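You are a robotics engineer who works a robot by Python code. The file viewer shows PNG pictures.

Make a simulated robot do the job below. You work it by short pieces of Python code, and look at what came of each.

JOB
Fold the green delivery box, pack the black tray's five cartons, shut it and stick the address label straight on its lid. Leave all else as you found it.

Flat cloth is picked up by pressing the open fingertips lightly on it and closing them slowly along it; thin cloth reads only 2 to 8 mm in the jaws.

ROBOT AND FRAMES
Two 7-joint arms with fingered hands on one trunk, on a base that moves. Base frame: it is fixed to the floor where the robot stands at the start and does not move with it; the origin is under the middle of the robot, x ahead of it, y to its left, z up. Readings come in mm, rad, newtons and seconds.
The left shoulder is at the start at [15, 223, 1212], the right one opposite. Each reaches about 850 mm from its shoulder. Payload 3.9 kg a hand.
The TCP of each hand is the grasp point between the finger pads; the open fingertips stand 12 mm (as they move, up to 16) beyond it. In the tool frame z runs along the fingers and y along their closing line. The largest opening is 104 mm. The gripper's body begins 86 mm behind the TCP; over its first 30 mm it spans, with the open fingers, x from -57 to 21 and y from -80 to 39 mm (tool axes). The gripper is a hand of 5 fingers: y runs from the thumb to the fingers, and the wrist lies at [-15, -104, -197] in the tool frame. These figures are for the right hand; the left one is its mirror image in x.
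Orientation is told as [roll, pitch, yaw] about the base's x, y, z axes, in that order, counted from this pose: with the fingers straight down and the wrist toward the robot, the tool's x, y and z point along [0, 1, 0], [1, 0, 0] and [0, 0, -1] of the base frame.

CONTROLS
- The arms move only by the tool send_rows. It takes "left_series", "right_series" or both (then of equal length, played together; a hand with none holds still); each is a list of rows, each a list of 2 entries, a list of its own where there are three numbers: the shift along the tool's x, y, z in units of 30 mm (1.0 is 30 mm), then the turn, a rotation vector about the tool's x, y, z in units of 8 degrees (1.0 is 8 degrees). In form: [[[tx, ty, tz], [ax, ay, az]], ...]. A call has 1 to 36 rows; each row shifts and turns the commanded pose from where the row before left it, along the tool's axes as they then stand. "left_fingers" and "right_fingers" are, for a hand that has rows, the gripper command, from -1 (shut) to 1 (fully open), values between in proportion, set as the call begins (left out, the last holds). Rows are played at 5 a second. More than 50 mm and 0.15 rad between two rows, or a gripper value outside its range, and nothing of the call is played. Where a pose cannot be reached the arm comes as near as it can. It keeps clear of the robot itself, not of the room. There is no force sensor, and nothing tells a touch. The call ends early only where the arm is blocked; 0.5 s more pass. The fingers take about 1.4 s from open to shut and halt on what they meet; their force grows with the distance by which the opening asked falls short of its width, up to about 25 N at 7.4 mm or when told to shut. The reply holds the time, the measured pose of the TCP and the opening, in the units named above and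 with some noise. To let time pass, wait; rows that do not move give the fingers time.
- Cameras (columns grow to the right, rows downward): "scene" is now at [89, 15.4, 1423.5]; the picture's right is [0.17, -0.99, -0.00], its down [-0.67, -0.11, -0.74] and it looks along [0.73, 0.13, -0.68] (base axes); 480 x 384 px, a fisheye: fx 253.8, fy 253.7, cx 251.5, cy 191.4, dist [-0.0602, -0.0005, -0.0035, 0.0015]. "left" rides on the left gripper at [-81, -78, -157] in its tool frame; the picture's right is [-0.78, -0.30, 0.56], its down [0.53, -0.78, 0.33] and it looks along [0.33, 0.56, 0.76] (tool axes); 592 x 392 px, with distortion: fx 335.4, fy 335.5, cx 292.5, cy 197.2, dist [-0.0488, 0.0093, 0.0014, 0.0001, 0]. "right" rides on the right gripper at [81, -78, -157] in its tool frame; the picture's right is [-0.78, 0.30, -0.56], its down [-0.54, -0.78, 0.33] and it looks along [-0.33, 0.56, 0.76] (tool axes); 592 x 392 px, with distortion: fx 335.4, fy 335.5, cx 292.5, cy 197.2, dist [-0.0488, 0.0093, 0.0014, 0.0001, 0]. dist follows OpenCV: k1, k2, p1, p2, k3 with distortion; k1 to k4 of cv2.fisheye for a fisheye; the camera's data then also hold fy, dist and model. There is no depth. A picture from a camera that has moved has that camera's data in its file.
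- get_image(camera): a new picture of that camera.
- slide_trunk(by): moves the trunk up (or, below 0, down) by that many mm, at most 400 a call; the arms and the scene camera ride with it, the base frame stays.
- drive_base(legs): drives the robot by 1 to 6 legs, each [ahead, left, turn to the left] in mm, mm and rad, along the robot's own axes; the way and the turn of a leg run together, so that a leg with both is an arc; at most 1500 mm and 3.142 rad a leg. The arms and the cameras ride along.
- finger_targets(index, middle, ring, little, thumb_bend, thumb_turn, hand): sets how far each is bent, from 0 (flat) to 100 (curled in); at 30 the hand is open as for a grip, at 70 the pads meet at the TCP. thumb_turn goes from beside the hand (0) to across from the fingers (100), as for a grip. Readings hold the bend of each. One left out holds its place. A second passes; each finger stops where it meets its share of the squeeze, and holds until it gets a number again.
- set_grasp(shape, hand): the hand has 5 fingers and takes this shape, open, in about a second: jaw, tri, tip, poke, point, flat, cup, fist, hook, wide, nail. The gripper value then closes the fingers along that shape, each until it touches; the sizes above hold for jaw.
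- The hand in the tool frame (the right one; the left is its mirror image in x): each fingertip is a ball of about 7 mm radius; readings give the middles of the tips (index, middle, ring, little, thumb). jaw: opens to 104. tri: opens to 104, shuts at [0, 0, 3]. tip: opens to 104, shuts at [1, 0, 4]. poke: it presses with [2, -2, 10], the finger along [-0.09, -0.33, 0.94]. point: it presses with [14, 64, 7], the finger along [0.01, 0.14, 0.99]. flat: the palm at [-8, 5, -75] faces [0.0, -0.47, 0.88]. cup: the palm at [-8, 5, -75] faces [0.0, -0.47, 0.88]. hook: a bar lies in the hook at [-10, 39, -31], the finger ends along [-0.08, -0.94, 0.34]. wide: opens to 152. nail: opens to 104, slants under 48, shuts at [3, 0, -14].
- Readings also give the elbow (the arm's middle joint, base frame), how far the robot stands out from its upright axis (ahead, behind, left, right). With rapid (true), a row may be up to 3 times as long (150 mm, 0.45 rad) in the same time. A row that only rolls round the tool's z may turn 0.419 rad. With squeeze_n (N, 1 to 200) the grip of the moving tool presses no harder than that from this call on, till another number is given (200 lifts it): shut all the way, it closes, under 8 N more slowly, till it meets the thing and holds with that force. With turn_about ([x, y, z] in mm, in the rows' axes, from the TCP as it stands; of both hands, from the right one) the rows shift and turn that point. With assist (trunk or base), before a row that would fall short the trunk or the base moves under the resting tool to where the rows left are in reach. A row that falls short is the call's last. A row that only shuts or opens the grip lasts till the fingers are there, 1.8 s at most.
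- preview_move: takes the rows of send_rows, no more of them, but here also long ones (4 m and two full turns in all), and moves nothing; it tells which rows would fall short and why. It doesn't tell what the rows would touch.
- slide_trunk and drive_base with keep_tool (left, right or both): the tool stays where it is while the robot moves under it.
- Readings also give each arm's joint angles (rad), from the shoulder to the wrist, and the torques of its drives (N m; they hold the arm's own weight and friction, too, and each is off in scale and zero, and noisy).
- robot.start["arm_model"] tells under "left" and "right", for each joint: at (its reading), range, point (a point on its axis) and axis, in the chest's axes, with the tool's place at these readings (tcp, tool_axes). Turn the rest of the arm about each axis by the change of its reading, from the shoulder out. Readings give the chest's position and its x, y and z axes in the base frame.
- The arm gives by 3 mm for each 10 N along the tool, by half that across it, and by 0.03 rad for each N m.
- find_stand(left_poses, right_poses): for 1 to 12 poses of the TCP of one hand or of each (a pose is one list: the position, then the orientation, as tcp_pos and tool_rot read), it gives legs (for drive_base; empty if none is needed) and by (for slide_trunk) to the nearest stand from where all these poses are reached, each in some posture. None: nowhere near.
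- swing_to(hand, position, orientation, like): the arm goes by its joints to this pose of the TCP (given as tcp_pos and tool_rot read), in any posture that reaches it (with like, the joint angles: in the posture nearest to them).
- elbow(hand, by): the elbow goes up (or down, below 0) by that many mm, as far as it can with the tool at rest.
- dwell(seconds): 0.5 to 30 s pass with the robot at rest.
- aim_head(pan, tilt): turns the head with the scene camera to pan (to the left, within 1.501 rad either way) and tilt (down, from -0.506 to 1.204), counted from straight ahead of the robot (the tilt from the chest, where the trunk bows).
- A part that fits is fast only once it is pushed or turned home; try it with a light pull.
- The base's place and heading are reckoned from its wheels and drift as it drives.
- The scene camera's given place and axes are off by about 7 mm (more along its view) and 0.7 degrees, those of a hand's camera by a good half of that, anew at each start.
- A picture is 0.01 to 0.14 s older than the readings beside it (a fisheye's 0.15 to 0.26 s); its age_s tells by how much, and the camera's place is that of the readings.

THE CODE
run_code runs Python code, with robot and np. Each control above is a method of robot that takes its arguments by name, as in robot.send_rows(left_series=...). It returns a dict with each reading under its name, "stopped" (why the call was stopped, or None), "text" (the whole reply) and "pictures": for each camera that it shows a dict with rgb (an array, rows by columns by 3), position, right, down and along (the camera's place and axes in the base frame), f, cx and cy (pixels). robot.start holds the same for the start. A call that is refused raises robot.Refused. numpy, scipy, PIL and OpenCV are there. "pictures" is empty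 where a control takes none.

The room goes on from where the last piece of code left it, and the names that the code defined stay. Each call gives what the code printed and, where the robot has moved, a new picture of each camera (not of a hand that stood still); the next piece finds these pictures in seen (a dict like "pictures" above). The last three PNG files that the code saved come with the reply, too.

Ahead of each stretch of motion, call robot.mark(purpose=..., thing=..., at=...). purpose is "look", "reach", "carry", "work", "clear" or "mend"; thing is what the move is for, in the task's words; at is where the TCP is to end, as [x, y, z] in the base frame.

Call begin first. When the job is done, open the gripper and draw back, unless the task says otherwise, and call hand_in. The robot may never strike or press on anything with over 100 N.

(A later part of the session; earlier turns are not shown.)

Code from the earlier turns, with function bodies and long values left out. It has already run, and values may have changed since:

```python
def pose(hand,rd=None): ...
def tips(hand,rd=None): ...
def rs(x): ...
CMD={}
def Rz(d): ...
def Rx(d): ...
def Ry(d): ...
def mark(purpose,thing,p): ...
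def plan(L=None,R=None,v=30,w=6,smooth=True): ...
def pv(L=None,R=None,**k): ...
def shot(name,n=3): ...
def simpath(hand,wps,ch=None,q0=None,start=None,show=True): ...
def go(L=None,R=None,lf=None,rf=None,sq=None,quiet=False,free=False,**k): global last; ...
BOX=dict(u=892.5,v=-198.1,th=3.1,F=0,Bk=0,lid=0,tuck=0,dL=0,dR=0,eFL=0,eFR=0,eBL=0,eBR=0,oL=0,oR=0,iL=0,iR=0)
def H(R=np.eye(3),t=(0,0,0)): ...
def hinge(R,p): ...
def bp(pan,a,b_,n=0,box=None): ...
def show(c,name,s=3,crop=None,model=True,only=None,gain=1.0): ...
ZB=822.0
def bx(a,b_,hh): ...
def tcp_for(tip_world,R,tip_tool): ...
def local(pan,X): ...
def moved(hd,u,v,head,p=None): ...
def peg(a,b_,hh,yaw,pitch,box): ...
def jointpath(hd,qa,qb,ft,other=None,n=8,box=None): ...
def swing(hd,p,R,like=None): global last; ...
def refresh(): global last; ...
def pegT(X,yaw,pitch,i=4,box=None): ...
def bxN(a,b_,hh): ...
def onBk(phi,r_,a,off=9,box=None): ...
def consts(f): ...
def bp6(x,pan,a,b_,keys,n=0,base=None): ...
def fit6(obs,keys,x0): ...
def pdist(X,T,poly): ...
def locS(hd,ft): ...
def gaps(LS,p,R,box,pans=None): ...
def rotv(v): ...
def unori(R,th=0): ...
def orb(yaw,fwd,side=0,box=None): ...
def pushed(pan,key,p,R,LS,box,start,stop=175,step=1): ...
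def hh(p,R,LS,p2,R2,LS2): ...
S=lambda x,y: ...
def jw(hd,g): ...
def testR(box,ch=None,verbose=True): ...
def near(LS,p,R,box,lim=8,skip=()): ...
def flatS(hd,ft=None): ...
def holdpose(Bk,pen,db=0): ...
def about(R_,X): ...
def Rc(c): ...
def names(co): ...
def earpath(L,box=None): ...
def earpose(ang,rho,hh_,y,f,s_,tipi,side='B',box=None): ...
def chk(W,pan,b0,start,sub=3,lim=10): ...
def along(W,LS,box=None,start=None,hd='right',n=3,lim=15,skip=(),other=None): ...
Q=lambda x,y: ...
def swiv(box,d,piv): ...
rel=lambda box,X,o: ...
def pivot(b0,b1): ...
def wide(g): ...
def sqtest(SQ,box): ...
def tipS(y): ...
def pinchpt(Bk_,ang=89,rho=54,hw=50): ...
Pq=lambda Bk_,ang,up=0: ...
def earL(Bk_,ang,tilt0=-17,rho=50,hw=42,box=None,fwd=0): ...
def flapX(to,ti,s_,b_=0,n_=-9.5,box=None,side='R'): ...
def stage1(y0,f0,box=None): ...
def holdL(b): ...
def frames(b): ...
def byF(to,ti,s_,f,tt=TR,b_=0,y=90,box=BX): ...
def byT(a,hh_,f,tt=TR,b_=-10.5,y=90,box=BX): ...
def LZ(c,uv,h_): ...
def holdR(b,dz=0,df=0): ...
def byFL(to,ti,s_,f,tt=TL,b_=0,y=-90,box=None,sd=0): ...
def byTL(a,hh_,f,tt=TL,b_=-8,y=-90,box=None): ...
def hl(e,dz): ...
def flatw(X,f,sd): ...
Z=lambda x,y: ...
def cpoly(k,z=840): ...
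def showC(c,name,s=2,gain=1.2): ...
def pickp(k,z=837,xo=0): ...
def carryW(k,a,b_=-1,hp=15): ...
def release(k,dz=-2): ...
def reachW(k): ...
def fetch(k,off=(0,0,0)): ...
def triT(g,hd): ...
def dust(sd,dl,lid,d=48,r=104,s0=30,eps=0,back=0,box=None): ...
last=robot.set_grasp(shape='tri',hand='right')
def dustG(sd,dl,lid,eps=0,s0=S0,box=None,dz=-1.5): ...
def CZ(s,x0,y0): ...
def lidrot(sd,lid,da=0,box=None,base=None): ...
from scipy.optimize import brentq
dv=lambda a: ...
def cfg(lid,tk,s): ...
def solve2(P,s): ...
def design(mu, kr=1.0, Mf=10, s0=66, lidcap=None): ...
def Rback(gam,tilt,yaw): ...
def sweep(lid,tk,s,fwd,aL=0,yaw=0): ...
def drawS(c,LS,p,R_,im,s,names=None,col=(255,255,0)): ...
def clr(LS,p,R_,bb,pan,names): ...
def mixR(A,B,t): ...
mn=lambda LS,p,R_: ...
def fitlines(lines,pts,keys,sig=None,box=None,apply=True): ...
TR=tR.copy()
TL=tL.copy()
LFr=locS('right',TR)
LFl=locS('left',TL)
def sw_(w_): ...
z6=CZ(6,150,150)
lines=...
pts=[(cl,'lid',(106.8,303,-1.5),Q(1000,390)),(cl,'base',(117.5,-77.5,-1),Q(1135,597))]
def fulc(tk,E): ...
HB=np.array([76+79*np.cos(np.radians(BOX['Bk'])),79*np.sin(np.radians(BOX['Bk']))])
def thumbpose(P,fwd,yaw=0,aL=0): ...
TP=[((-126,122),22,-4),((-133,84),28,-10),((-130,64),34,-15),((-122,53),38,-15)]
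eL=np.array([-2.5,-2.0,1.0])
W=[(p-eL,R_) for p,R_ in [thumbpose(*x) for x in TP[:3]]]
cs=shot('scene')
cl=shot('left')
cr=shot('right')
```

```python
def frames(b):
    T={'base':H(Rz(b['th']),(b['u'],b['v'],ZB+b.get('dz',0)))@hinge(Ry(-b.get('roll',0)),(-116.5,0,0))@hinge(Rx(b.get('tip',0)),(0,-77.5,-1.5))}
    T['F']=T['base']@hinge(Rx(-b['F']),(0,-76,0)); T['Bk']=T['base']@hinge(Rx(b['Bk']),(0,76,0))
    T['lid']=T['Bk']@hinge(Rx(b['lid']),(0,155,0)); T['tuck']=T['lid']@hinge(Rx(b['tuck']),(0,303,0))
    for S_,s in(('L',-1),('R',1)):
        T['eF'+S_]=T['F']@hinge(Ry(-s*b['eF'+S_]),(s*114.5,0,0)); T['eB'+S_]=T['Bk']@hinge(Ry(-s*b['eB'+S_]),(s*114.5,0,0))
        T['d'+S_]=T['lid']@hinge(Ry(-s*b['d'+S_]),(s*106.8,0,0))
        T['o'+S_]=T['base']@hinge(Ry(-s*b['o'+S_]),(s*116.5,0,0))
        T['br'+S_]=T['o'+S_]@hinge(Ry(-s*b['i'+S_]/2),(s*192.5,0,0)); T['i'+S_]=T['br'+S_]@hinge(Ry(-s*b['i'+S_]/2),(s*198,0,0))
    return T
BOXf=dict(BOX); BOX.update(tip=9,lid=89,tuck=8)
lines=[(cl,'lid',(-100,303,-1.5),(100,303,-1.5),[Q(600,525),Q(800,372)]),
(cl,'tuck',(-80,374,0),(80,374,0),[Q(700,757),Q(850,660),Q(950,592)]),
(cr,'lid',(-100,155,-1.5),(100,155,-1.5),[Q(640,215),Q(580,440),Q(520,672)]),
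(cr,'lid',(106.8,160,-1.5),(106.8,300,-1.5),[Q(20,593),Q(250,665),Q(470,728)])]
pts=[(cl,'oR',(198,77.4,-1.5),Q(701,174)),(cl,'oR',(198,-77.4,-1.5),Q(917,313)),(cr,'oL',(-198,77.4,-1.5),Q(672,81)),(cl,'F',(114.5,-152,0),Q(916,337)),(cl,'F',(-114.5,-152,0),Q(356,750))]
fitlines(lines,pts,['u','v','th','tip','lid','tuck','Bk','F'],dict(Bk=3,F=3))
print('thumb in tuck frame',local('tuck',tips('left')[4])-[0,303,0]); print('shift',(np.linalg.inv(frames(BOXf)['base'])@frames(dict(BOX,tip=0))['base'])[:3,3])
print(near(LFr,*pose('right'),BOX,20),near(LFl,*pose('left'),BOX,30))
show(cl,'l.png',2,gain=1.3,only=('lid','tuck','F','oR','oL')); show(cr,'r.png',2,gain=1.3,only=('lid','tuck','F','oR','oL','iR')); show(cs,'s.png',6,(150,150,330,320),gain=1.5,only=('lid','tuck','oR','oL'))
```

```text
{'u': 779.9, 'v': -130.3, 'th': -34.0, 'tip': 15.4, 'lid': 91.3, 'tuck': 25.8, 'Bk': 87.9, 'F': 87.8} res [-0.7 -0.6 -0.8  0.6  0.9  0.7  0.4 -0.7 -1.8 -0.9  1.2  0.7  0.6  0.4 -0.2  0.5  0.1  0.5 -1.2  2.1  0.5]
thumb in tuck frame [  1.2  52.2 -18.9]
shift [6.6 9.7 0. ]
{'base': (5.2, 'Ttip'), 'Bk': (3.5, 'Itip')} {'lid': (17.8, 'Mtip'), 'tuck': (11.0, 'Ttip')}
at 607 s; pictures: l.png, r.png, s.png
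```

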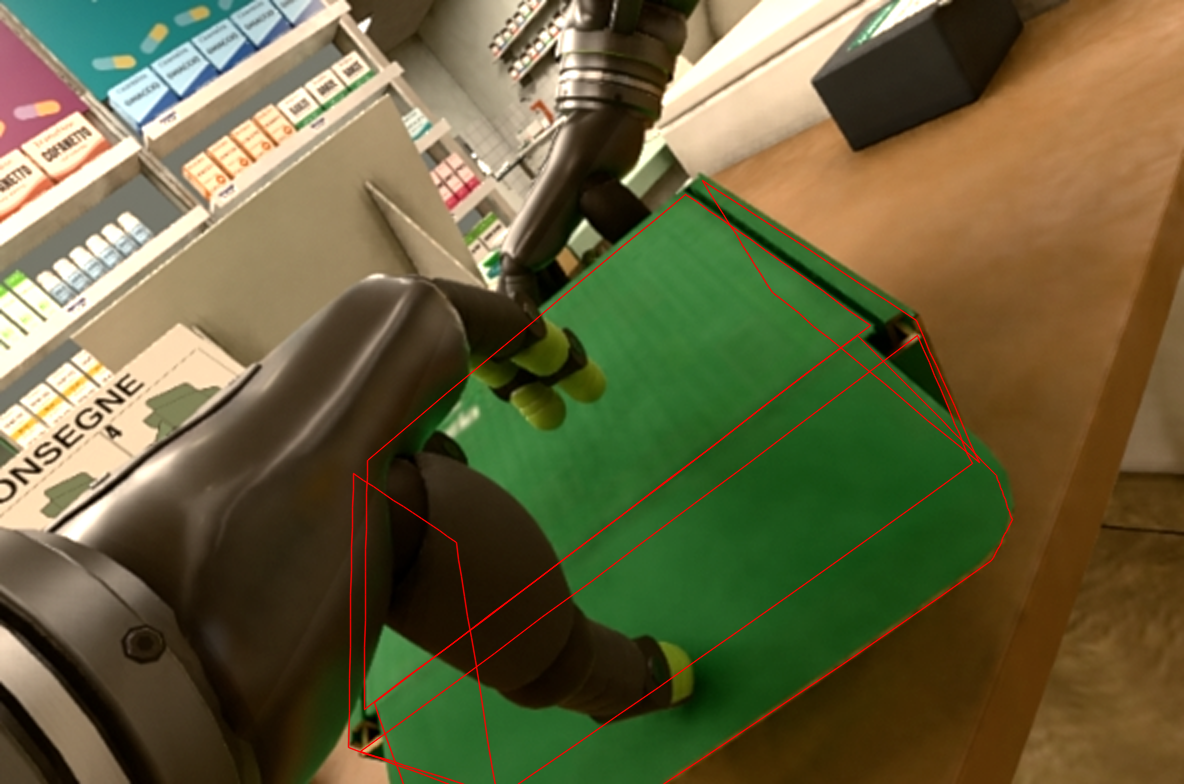

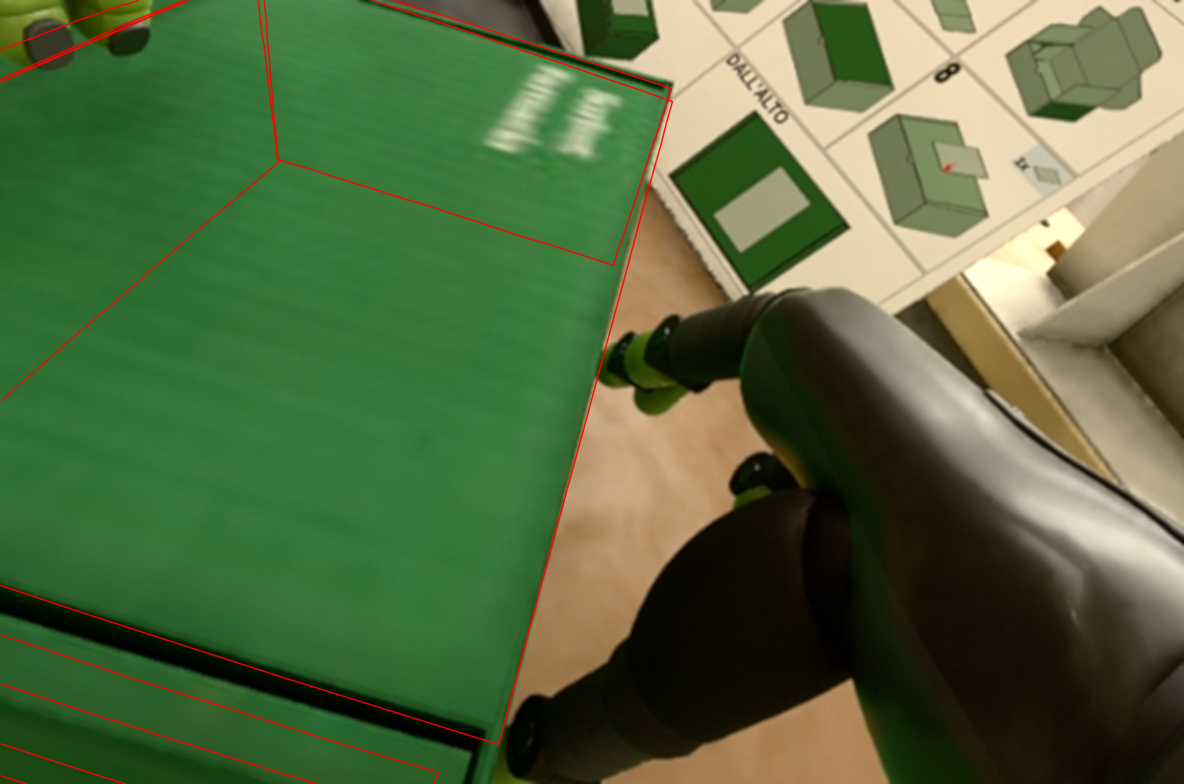

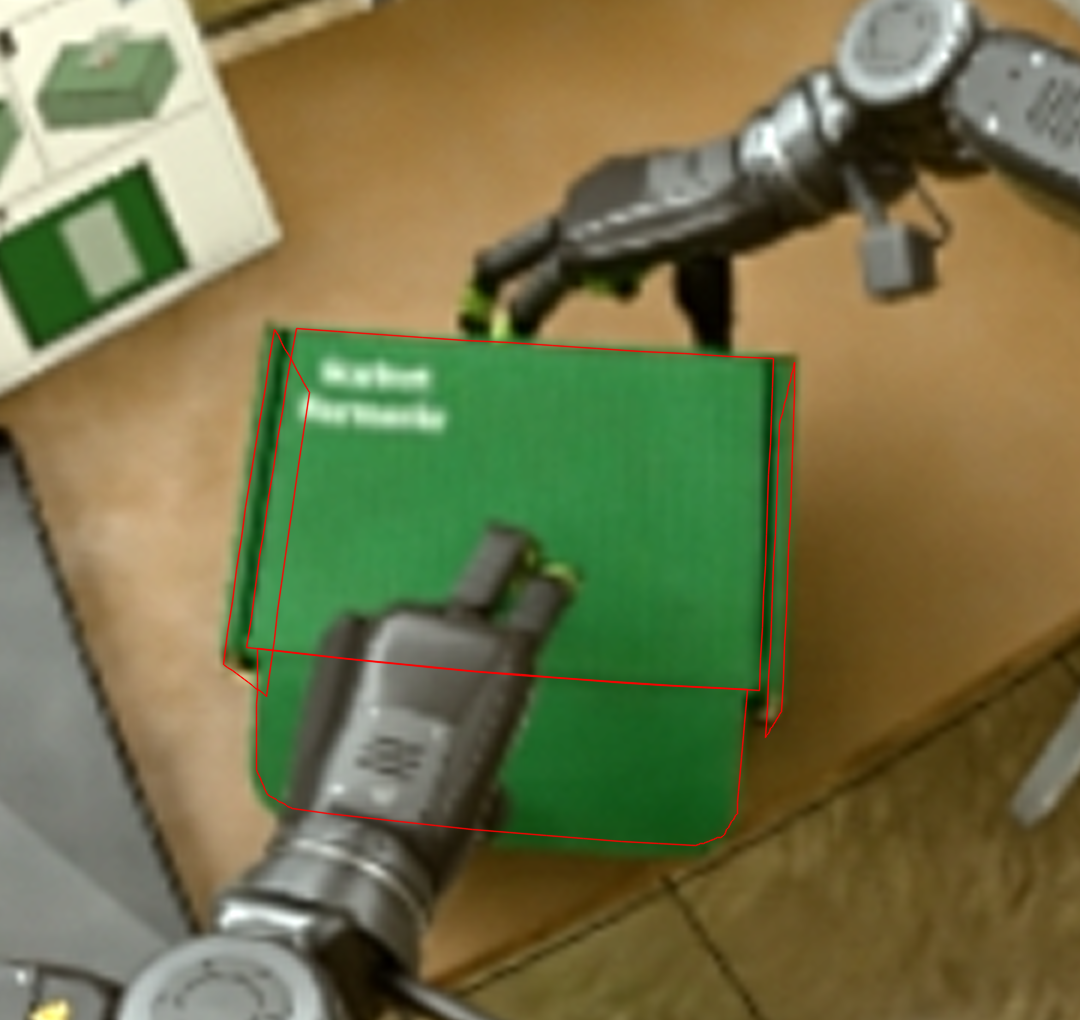

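```python
z6=CZ(6,150,150)
lines2=lines+[(cs,'tuck',(-80,374,0),(80,374,0),[z6(540,848),z6(690,858)])]
pts2=pts+[(cs,'oL',(-198,77.4,-1.5),z6(266,323)),(cs,'oR',(198,77.4,-1.5),z6(798,355)),(cs,'oL',(-198,-77.4,-1.5),z6(219,662)),(cs,'oR',(198,-77.4,-1.5),z6(785,710))]
fitlines(lines2,pts2,['u','v','th','tip','lid','tuck','Bk','F'],dict(Bk=3,F=3))
print('thumb in tuck frame',local('tuck',tips('left')[4])-[0,303,0])
def Rback2(gam,tilt,yaw,box=None):
    y=np.array([-1.,0,0]); z=np.array([0,0,-1.]); R0=np.c_[np.cross(y,z),y,z]
    return Rz((box or BOX)['th'])@Rz(yaw)@Rx(-tilt)@Ry(gam)@R0
def hold(tip,r=9,n=0,gam=-1,tilt=15,yaw=-4,a=-15):
    bb=dict(BOX,tip=tip); R_=Rback2(gam,tilt,yaw); return tcp_for(bp('lid',a,155+r,-8.5-n,bb),R_,TR[0]),R_
for tp in (BOX['tip'],8,0):
    bb=dict(BOX,tip=tp); p,R_=hold(tp); T=np.linalg.inv(frames(bb)['lid'])
    print(tp,[((T@np.r_[p+R_@x,1])[:3]-[0,155,0]).round(1).tolist() for x in TR[[0,1,4]]],near(LFr,p,R_,bb,10)); simpath('right',[(p,R_)])
print(CMD['right'][0],pose('right')[0])
```

```text
{'u': 779.9, 'v': -130.3, 'th': -34.0, 'tip': 15.4, 'lid': 91.3, 'tuck': 20.5, 'Bk': 87.9, 'F': 87.8} res [-1.  -1.  -0.5  0.9  1.2  0.5  0.2 -0.9 -1.8 -1.   1.1  1.4  1.4  0.6  0.5  0.4 -0.3  0.6  0.   0.4 -1.3  2.1  0.4  0.7  0.7  0.1  0.9 -0.1  0.1  0.   0.1]
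thumb in tuck frame [  1.1  53.5 -14.3]
15.400685079935103 [[-15.0, 9.0, -8.5], [-15.9, -6.8, 1.9], [101.4, 7.5, -7.8]] {'Bk': (-0.9, 'Mtip'), 'lid': (-0.7, 'Mtip'), 'eBR': (9.0, 'Ttip'), 'dR': (1.2, 'Ttip'), 'oR': (8.5, 'Ttip'), 'iR': (6.2, 'Ttip')}
right [ 841.8 -115.   946.1] err 0/0 worst 0 elbow [1023. -410. 1217.] wrist [ 962. -125. 1134.] q [1.41, 0.35, -1.75, 1.13, 2.2, -0.99, -0.83]
8 [[-15.0, 9.0, -8.5], [-15.9, -8.0, -0.2], [101.4, 7.4, -8.0]] {'Bk': (0.2, 'Mtip'), 'lid': (-0.3, 'Ttip'), 'eBR': (9.1, 'Ttip'), 'dR': (1.4, 'Ttip'), 'oR': (8.6, 'Ttip'), 'iR': (6.3, 'Ttip')}
right [ 850.2 -102.4  929.8] err 0/0 worst 0 elbow [1010. -400. 1205.] wrist [ 970. -113. 1118.] q [1.37, 0.3, -1.73, 1.0, 2.21, -1.02, -0.91]
0 [[-15.0, 9.0, -8.5], [-15.9, -9.0, -2.7], [101.4, 7.4, -8.2]] {'Bk': (1.6, 'Mtip'), 'lid': (-0.1, 'Ttip'), 'eBR': (9.3, 'Ttip'), 'dR': (1.5, 'Ttip'), 'oR': (8.7, 'Ttip'), 'iR': (6.5, 'Ttip')}
right [858.  -91.  910.1] err 0/0 worst 0 elbow [ 993. -389. 1191.] wrist [ 978. -101. 1099.] q [1.33, 0.23, -1.71, 0.85, 2.22, -1.06, -0.99]
[848.5 -75.4 876.4] [850.7 -75.6 877.1]
at 607 s; pictures: none, as the robot has not moved
```

```python
BOX['tuck']=15
tp=BOX['tip']; pr,Rr=CMD['right']
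h1=hold(tp,r=-12,n=-8,a=-24); h2=hold(tp,r=-6,n=9,a=-28); h3=hold(tp,r=7,n=4,a=-28)
W=[h1,h2,h3]; eR=np.array([2.2,-0.5,0.5]); W=[(p-eR,R_) for p,R_ in W]
PS,RW=plan(None,W,18,5); print([mn(LFr,p+eR,R_) for p,R_ in PS['right']]); print(pv(R=W))
print(hh(*W[-1],LFr,*pose('left'),LFl))
if min(mn(LFr,p+eR,R_)[0] for p,R_ in PS['right'])>0.5:
    mark('mend','green delivery box (tipped up at the rear)',W[-1][0])
    go(R=W,v=18,w=5)
    cs=shot('scene'); cl=shot('left'); cr=shot('right')
    T=np.linalg.inv(frames(BOX)['lid']); print([((T@np.r_[x,1])[:3]-[0,155,0]).round(1).tolist() for x in tips('right')[[0,1,4]]])
    show(cl,'l.png',2,gain=1.3,only=('lid','tuck','F','oR','oL')); show(cr,'r.png',2,gain=1.3,only=('lid','tuck','F','oR','oL','iR')); show(cs,'s.png',6,(150,150,330,320),gain=1.5,only=('lid','tuck','oR','oL'))
```

```text
[(3.9, 'Bk'), (5.4, 'Bk'), (5.7, 'Bk'), (4.9, 'Bk'), (6.4, 'Bk'), (8.1, 'Bk'), (1.3, 'Bk')]
5 rows: ['every row is in reach']
every row is in reach
right fingertips at the last pose, as now bent (base frame): [[769.0, 148.0, 948.0], [775.0, 163.0, 944.0], [847.0, 168.0, 998.0], [853.0, 179.0, 1001.0], [882.0, 113.0, 949.0]]
(98, 'Itip', 'Mtip')
right at [ 832.4 -104.6  952. ] err [3.  1.8 2. ] rot err [ 0.4  0.1 -0.3] w 95.5 elbow [1018.8 -402.6 1224.6] tq [20.55, -0.85, 6.55, 1.96, 0.74, -0.43, -0.06]
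[[-30.5, 0.9, -12.4], [-29.5, -11.9, -3.3], [89.3, 2.4, -12.0]]
at 610 s; pictures: scene, right, l.png, r.png, s.png
```

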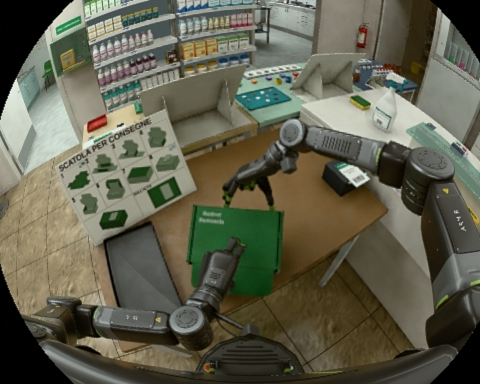

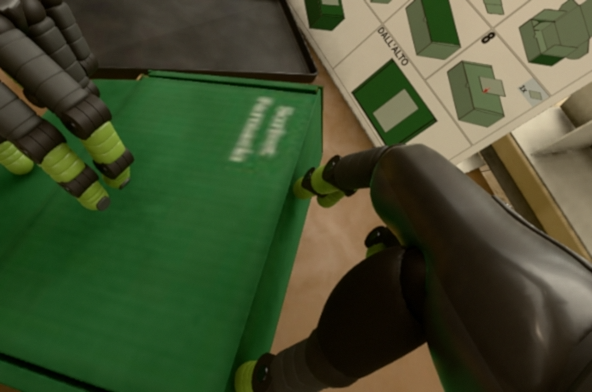

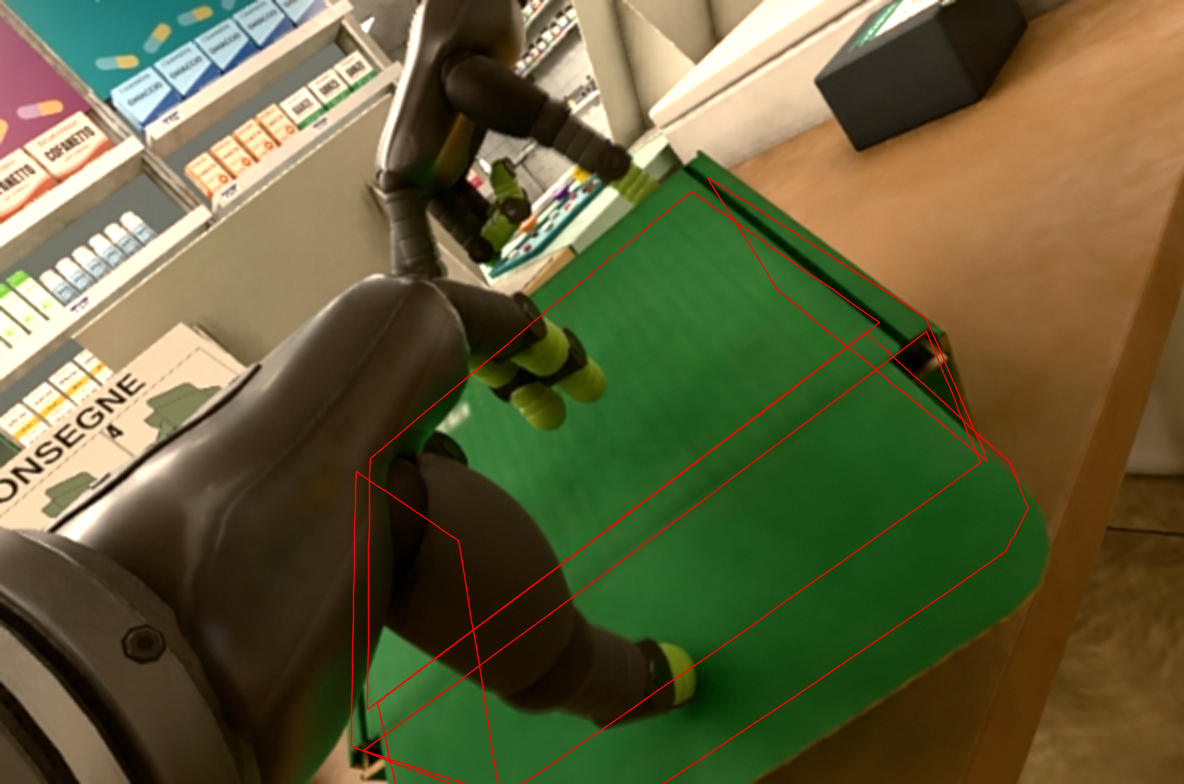

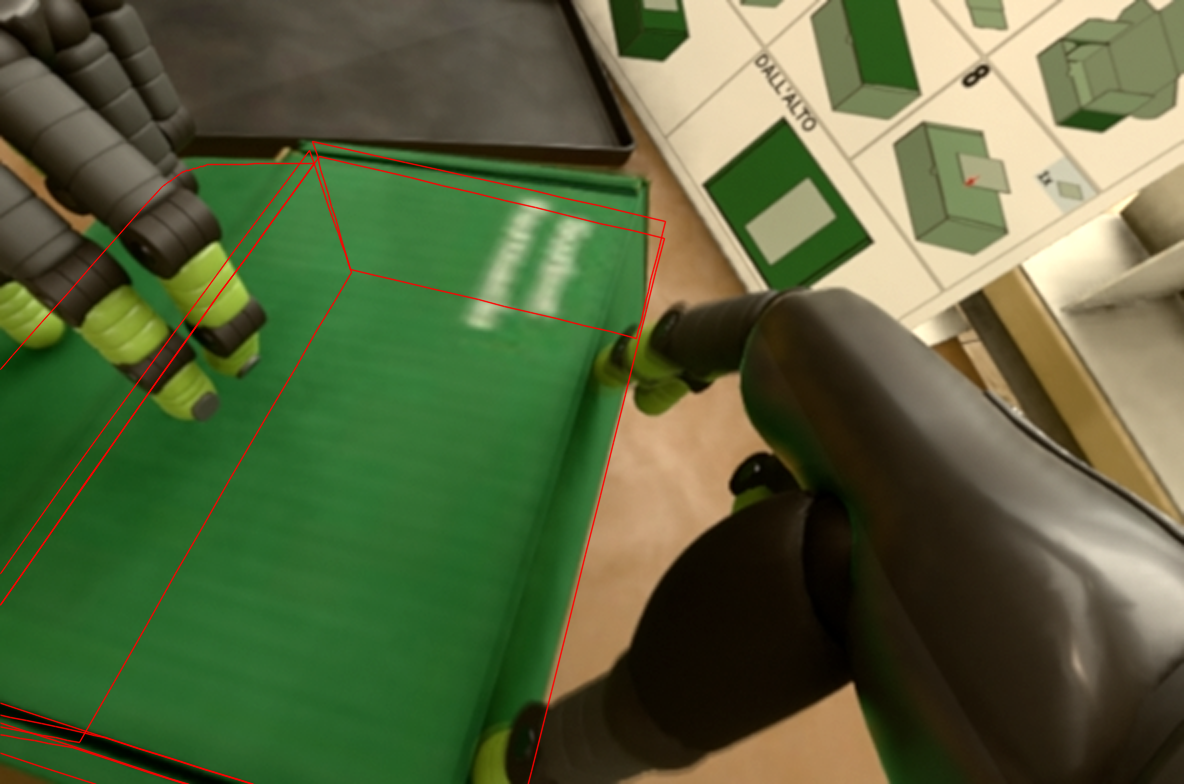

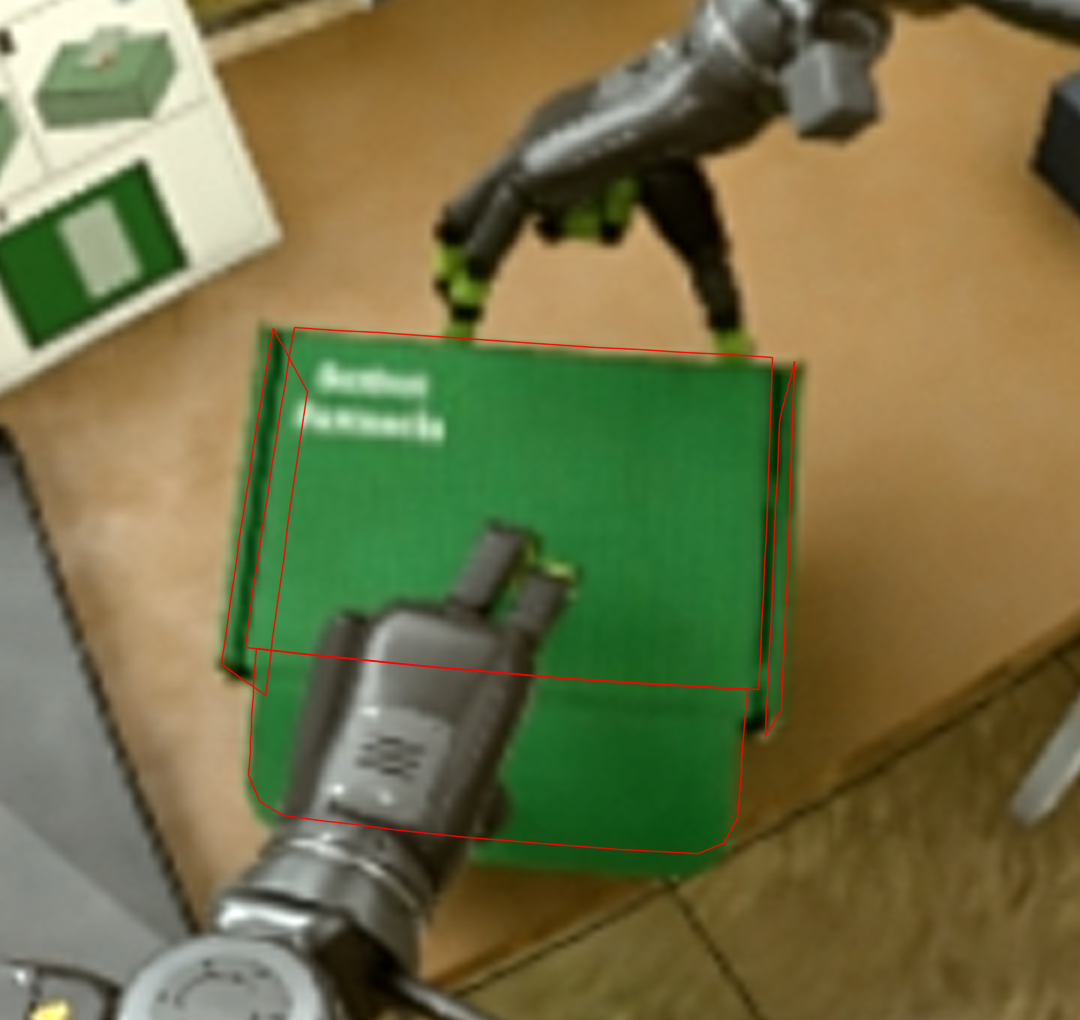

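```python
BOX.update(tip=21)
lines=[(cl,'lid',(-100,303,-1.5),(100,303,-1.5),[Q(600,556),Q(800,410)]),
(cl,'tuck',(-80,374,0),(80,374,0),[Q(800,754),Q(900,687),Q(1000,617)]),
(cr,'lid',(106.8,160,-1.5),(106.8,300,-1.5),[Q(10,710),Q(100,742),Q(200,772)]),
(cs,'tuck',(-80,374,0),(80,374,0),[z6(520,866),z6(680,879)])]
pts=[(cl,'oR',(198,77.4,-1.5),Q(700,151)),(cl,'oR',(198,-77.4,-1.5),Q(946,331)),(cr,'oL',(-198,77.4,-1.5),Q(648,178)),(cr,'oL',(-198,-77.4,-1.5),Q(303,141)),(cl,'F',(114.5,-152,0),Q(944,356)),(cl,'F',(-114.5,-152,0),Q(365,774)),
(cs,'oL',(-198,77.4,-1.5),z6(261,322)),(cs,'oR',(198,77.4,-1.5),z6(806,364)),(cs,'oL',(-198,-77.4,-1.5),z6(217,668)),(cs,'oR',(198,-77.4,-1.5),z6(785,722))]
fitlines(lines,pts,['u','v','th','tip','lid','tuck','Bk','F'],dict(Bk=3,F=3))
print('thumb in tuck frame',local('tuck',tips('left')[4])-[0,303,0])
T=np.linalg.inv(frames(BOX)['lid']); print([((T@np.r_[x,1])[:3]-[0,155,0]).round(1).tolist() for x in tips('right')[[0,1,4]]])
print(((tips('right')-pose('right')[0])@pose('right')[1]).round(1)[[0,1,4]], ((tips('left')-pose('left')[0])@pose('left')[1]).round(1)[[0,1,4]])
print(last['left_joint torques'],last['right_joint torques'])
print(near(LFl,*pose('left'),BOX,30))
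show(cl,'l.png',2,gain=1.3,only=('lid','tuck','F','oR','oL')); show(cr,'r.png',2,gain=1.3,only=('lid','tuck','F','oR','oL','iR','Bk'))
```

```text
{'u': 781.4, 'v': -128.6, 'th': -34.7, 'tip': 22.3, 'lid': 86.9, 'tuck': 14.9, 'Bk': 90.8, 'F': 86.8} res [-0.4  0.5  1.   0.2 -1.1 -1.5 -1.7 -0.4  0.  -0.  -0.3 -2.3  0.5 -1.8  3.4  0.1 -0.9 -3.5  1.8 -1.9  0.1 -0.3 -0.3  0.7 -0.5  0.3 -0.6  1.5 -0.7  1.6]
thumb in tuck frame [ 1.7 42.3 -7.8]
[[-31.3, -11.0, 5.6], [-30.5, -23.0, 15.9], [88.5, -11.0, 6.4]]
[[  6.7  59.3   1.8]
 [ -9.   59.4   3.4]
 [ -0.7 -60.3   2. ]] [[ -9.4  45.8   3.9]
 [  8.5  47.3   3.5]
 [  0.1 -49.    2.8]]
[7.25, 3.48, 3.17, 4.17, -0.86, -0.04, -0.04] [20.55, -0.85, 6.55, 1.96, 0.74, -0.43, -0.06]
{'F': (26.2, 'Ttip'), 'lid': (10.7, 'Mtip'), 'tuck': (-0.3, 'Ttip')}
at 610 s; pictures: l.png, r.png
```

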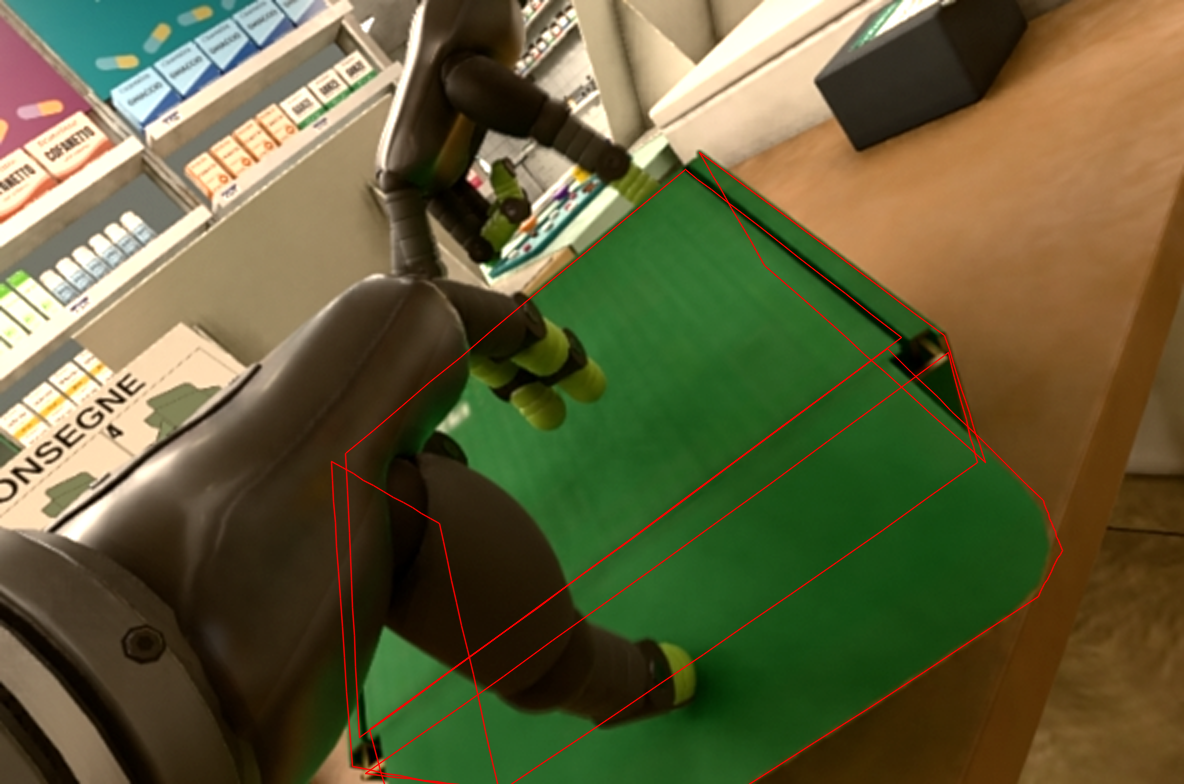

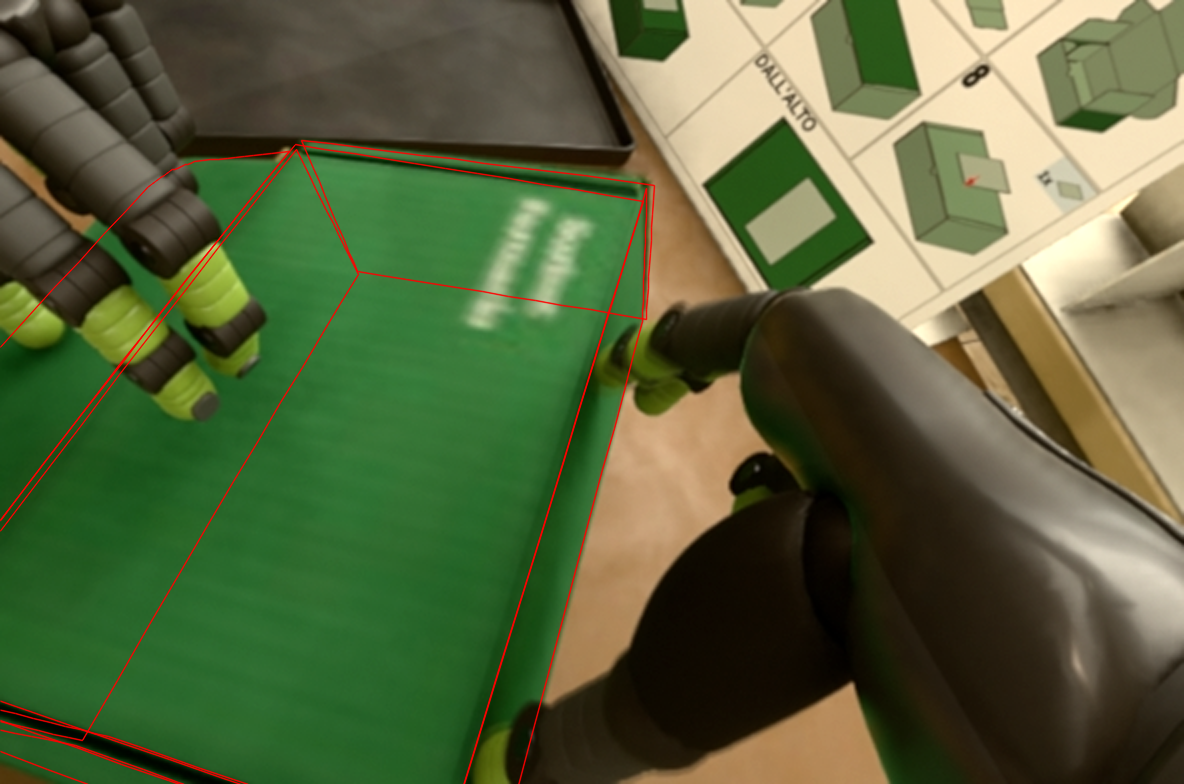

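```python
BOXt=dict(BOX); BOX.update(tip=0,Bk=89.5,F=86); HB=np.array([76+79*np.cos(np.radians(BOX['Bk'])),79*np.sin(np.radians(BOX['Bk']))])
RBX=frames(BOX)['base'][:3,:3]
E=(-82.8,75.7); lid0=fulc(11,E); P0=cfg(lid0,11,56)[0]; print(lid0,P0,'thumb now',local('base',tips('left')[4]),'R index now',local('base',tips('right')[0]))
tn=local('base',tips('left')[4])
TL[4]=[0,-48,2.7]
eL=pose('left')[0]-CMD['left'][0]; print(eL)
def thumbpose(P,fwd,yaw=0,aL=0):
    R_=orb(yaw,fwd,0); return tcp_for(bx(aL,P[0],P[1]),R_,TL[4]),R_
print(unori(CMD['left'][1],BOX['th']))
WL=[thumbpose((tn[1]+3,tn[2]+7),33,-10,tn[0]),thumbpose((tn[1]+8,tn[2]+15),31,-10,tn[0]),thumbpose(P0+[0,2],29,-10,tn[0])]
WL=[(p-eL,R_) for p,R_ in WL]
BOX.update(lid=lid0,tuck=11)
pr,Rr=CMD['right']; hf=hold(0,r=8,n=9,a=-28)
WR=[(pr+RBX@[0,22,-2],Rr),(pr+RBX@[0,38,-14],hf[1]),(hf[0]-eR,hf[1])]
print([local('base',w_[0]).round() for w_ in WR],local('base',pr).round()); t=pv(L=WL,R=WR); print(t)
```

```text
90.33387732079959 [-128.    77.7] thumb now [   1.7 -145.3   62.1] R index now [-31.3  45.2 129.3]
[-4.4 -2.2  0.3]
[-10.6  34.    0. ]
[array([ 27.,  68., 126.]), array([ 27.,  84., 114.]), array([28., 74., 97.])] [ 27.  46. 128.]
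4 rows: ['every row is in reach']
every row is in reach
left fingertips at the last pose, as now bent (base frame): [[796.0, 46.0, 947.0], [781.0, 55.0, 947.0], [731.0, -3.0, 973.0], [718.0, -1.0, 978.0], [749.0, -21.0, 902.0]]
right fingertips at the last pose, as now bent (base frame): [[789.0, 171.0, 914.0], [785.0, 191.0, 913.0], [857.0, 195.0, 966.0], [863.0, 205.0, 969.0], [891.0, 138.0, 918.0]]
at 611 s; pictures: scene, right
```

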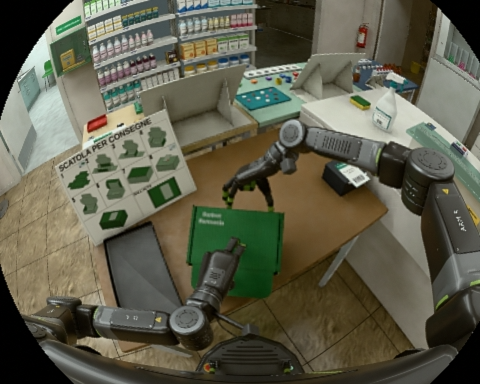

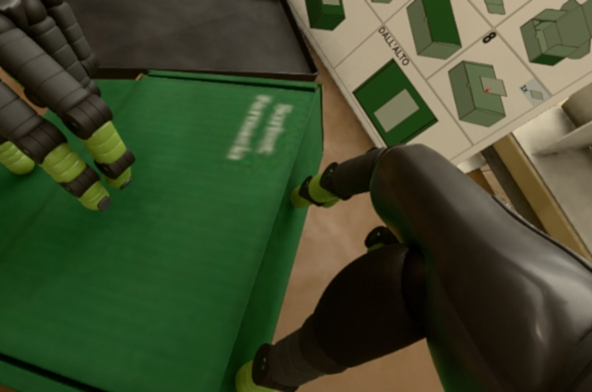

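```python
hf=hold(0,r=6,n=13,a=-28); WR[-1]=(hf[0]-eR,hf[1])
mark('mend','green delivery box (tipped up at the rear)',WR[-1][0])
go(L=WL,R=WR,rf=1.0,v=8,w=3)
cs=shot('scene'); cl=shot('left'); cr=shot('right')
print(((tips('right')-pose('right')[0])@pose('right')[1]).round(1)[[0,1,4]])
show(cl,'l.png',2,gain=1.3,only=('lid','tuck','F','oR','oL')); show(cr,'r.png',2,gain=1.3,only=('lid','tuck','F','oR','oL','iR','Bk')); show(cs,'s.png',6,(150,150,330,320),gain=1.5,only=('lid','tuck','oR','oL'))
```

```text
left at [ 738.4 -205.2  928. ] err [-4.5 -1.5  1. ] rot err [-0.2  0.1 -0.2] w 80.5 elbow [ 315.3 -216.9 1024.5] tq [7.68, 3.79, 3.46, 2.92, -0.65, -0.08, -0.1]
right at [848.6 -81.7 922.1] err [ 1.1 -0.  -0.5] rot err [ 0.3  0.  -0.2] w 102.4 elbow [ 993.2 -386.7 1199.2] tq [25.75, -0.85, 7.29, 0.84, 0.79, -0.04, -0.04]
[[  8.9  53.8   4.2]
 [ -9.   59.4   3.4]
 [  0.2 -59.1   1.8]]
at 613 s; pictures: scene, right, left, l.png, r.png, s.png
```

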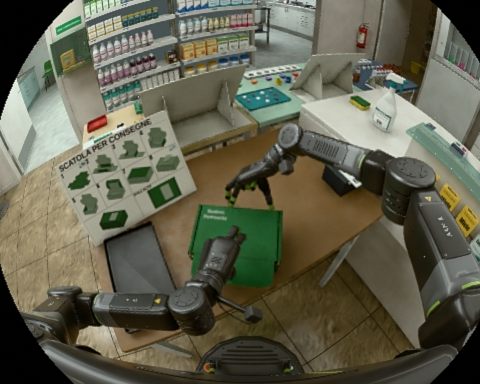

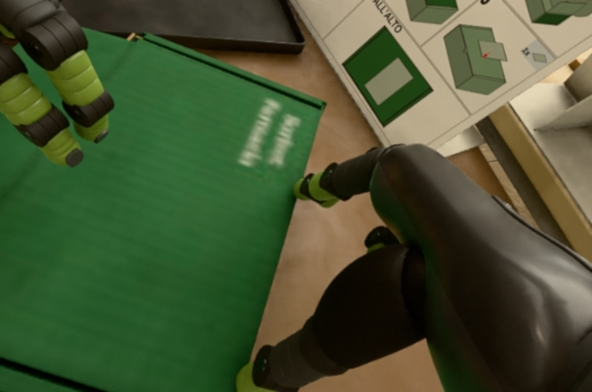

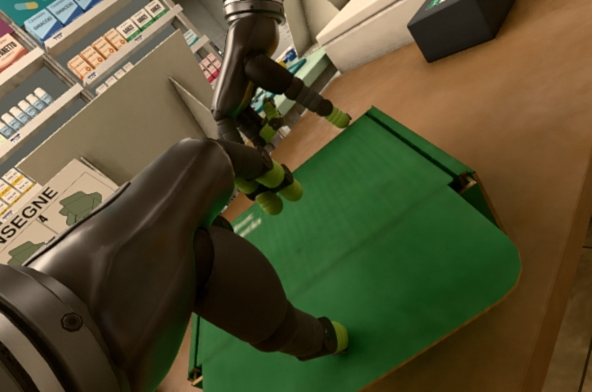

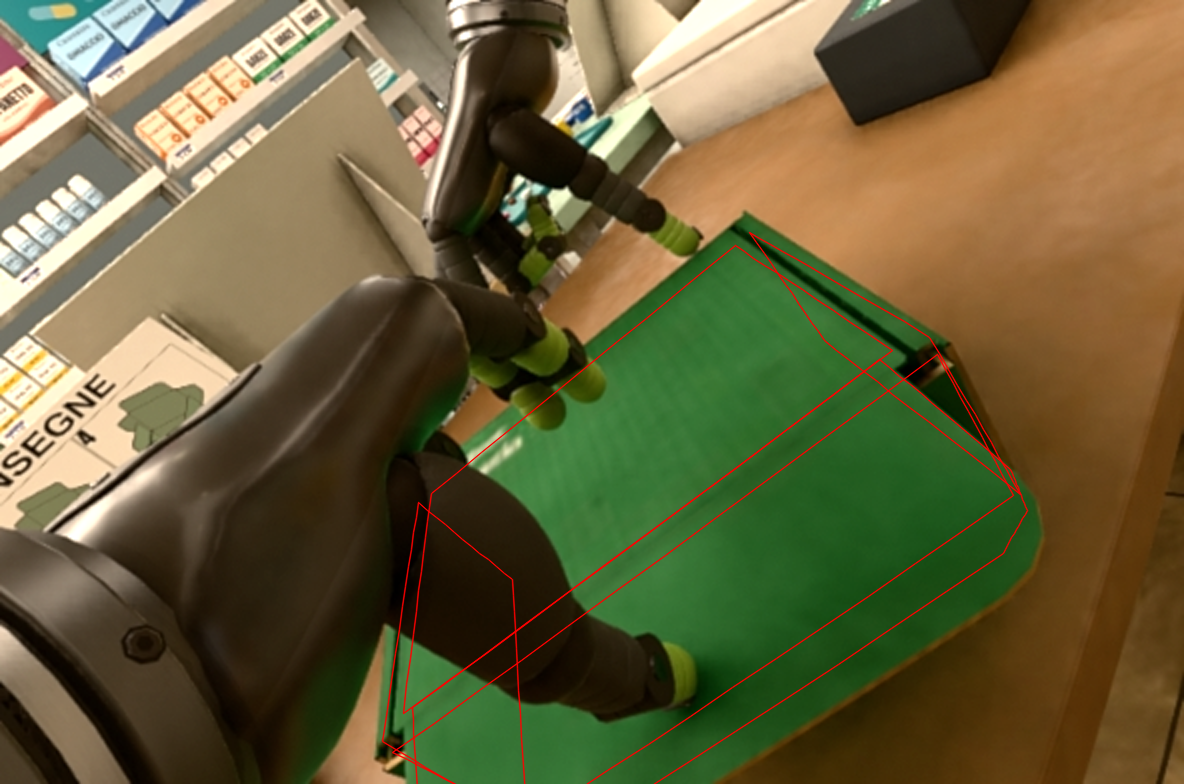

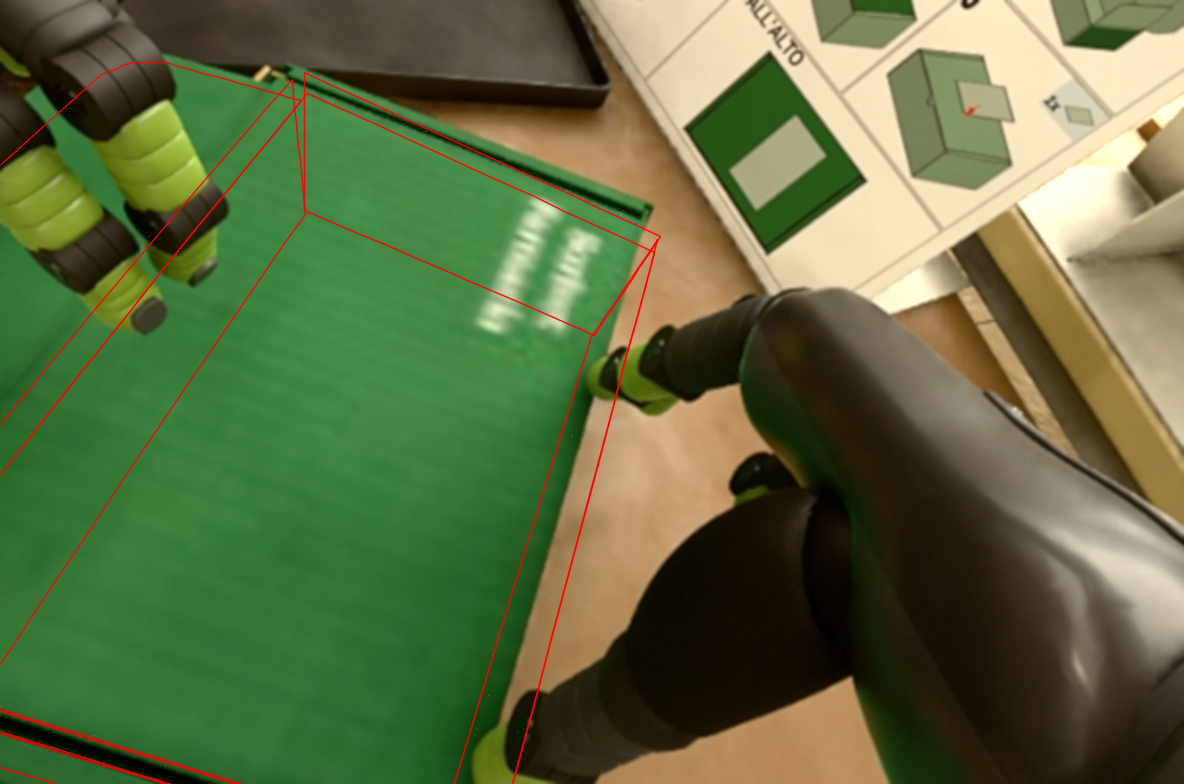

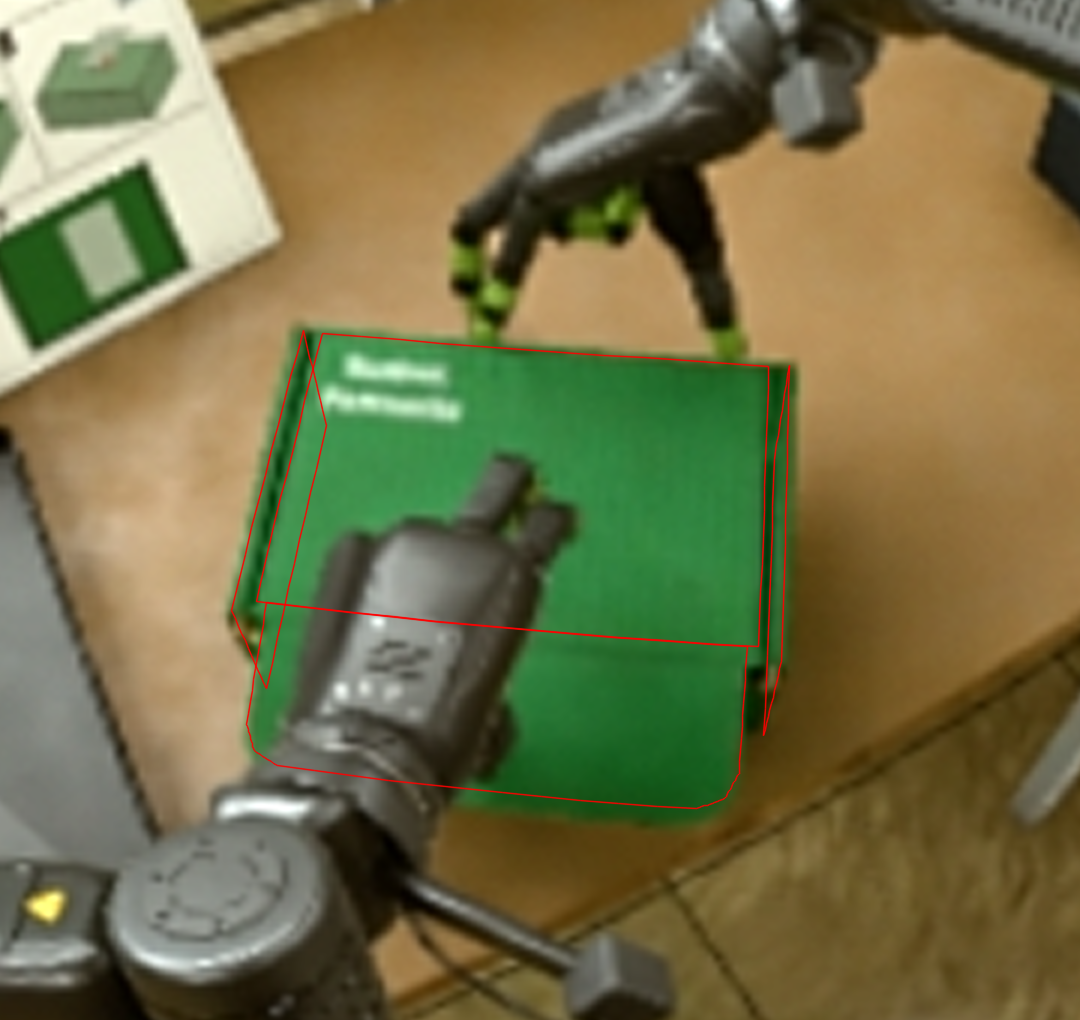

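```python
BOX.update(tip=4)
lines=[(cl,'lid',(-100,303,-1.5),(100,303,-1.5),[Q(600,575),Q(800,432)]),
(cl,'tuck',(-80,374,0),(80,374,0),[Q(800,735),Q(900,670),Q(990,609)]),
(cr,'lid',(106.8,160,-1.5),(106.8,300,-1.5),[Q(10,715),Q(100,742),Q(200,771)]),
(cs,'tuck',(-80,374,0),(80,374,0),[z6(520,812),z6(680,825)])]
pts=[(cl,'oR',(198,77.4,-1.5),Q(745,211)),(cl,'oR',(198,-77.4,-1.5),Q(950,342)),(cr,'oL',(-198,77.4,-1.5),Q(654,206)),(cr,'oL',(-198,-77.4,-1.5),Q(289,64)),(cl,'F',(114.5,-152,0),Q(947,364)),(cl,'F',(-114.5,-152,0),Q(384,766)),
(cs,'oL',(-198,77.4,-1.5),z6(294,323)),(cs,'oR',(198,77.4,-1.5),z6(797,364)),(cs,'oL',(-198,-77.4,-1.5),z6(226,614)),(cs,'oR',(198,-77.4,-1.5),z6(787,668)),(cs,'base',(117,-77.5,-1),z6(765,735))]
fitlines(lines,pts,['u','v','th','tip','lid','tuck','Bk','F'],dict(Bk=3,F=3))
print('thumb in tuck frame',local('tuck',tips('left')[4])-[0,303,0])
T=np.linalg.inv(frames(BOX)['lid']); print([((T@np.r_[x,1])[:3]-[0,155,0]).round(1).tolist() for x in tips('right')[[0,1,4]]])
show(cl,'l.png',2,gain=1.3,only=('lid','tuck','F','oR','oL')); show(cr,'r.png',3,(200,0,450,392),gain=1.6,only=('lid','oL','Bk'))
```

```text
{'u': 780.1, 'v': -130.2, 'th': -35.2, 'tip': 4.1, 'lid': 90.7, 'tuck': 13.7, 'Bk': 88.8, 'F': 87.5} res [-0.8  0.7  0.5  0.1 -0.6 -0.4  0.3  1.3  0.1 -0.1 -0.2  0.9 -1.4 -0.3  1.7 -0.  -0.2 -3.2  0.5  0.2  2.9 -0.3 -0.2  0.3 -0.3  0.1 -0.7  1.3 -0.8  1.7 -0.4
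  1.2]
thumb in tuck frame [  2.6  46.4 -14.2]
[[-26.2, -1.9, -7.5], [-30.6, -19.4, -2.5], [87.1, -4.0, -9.0]]
at 613 s; pictures: l.png, r.png
```

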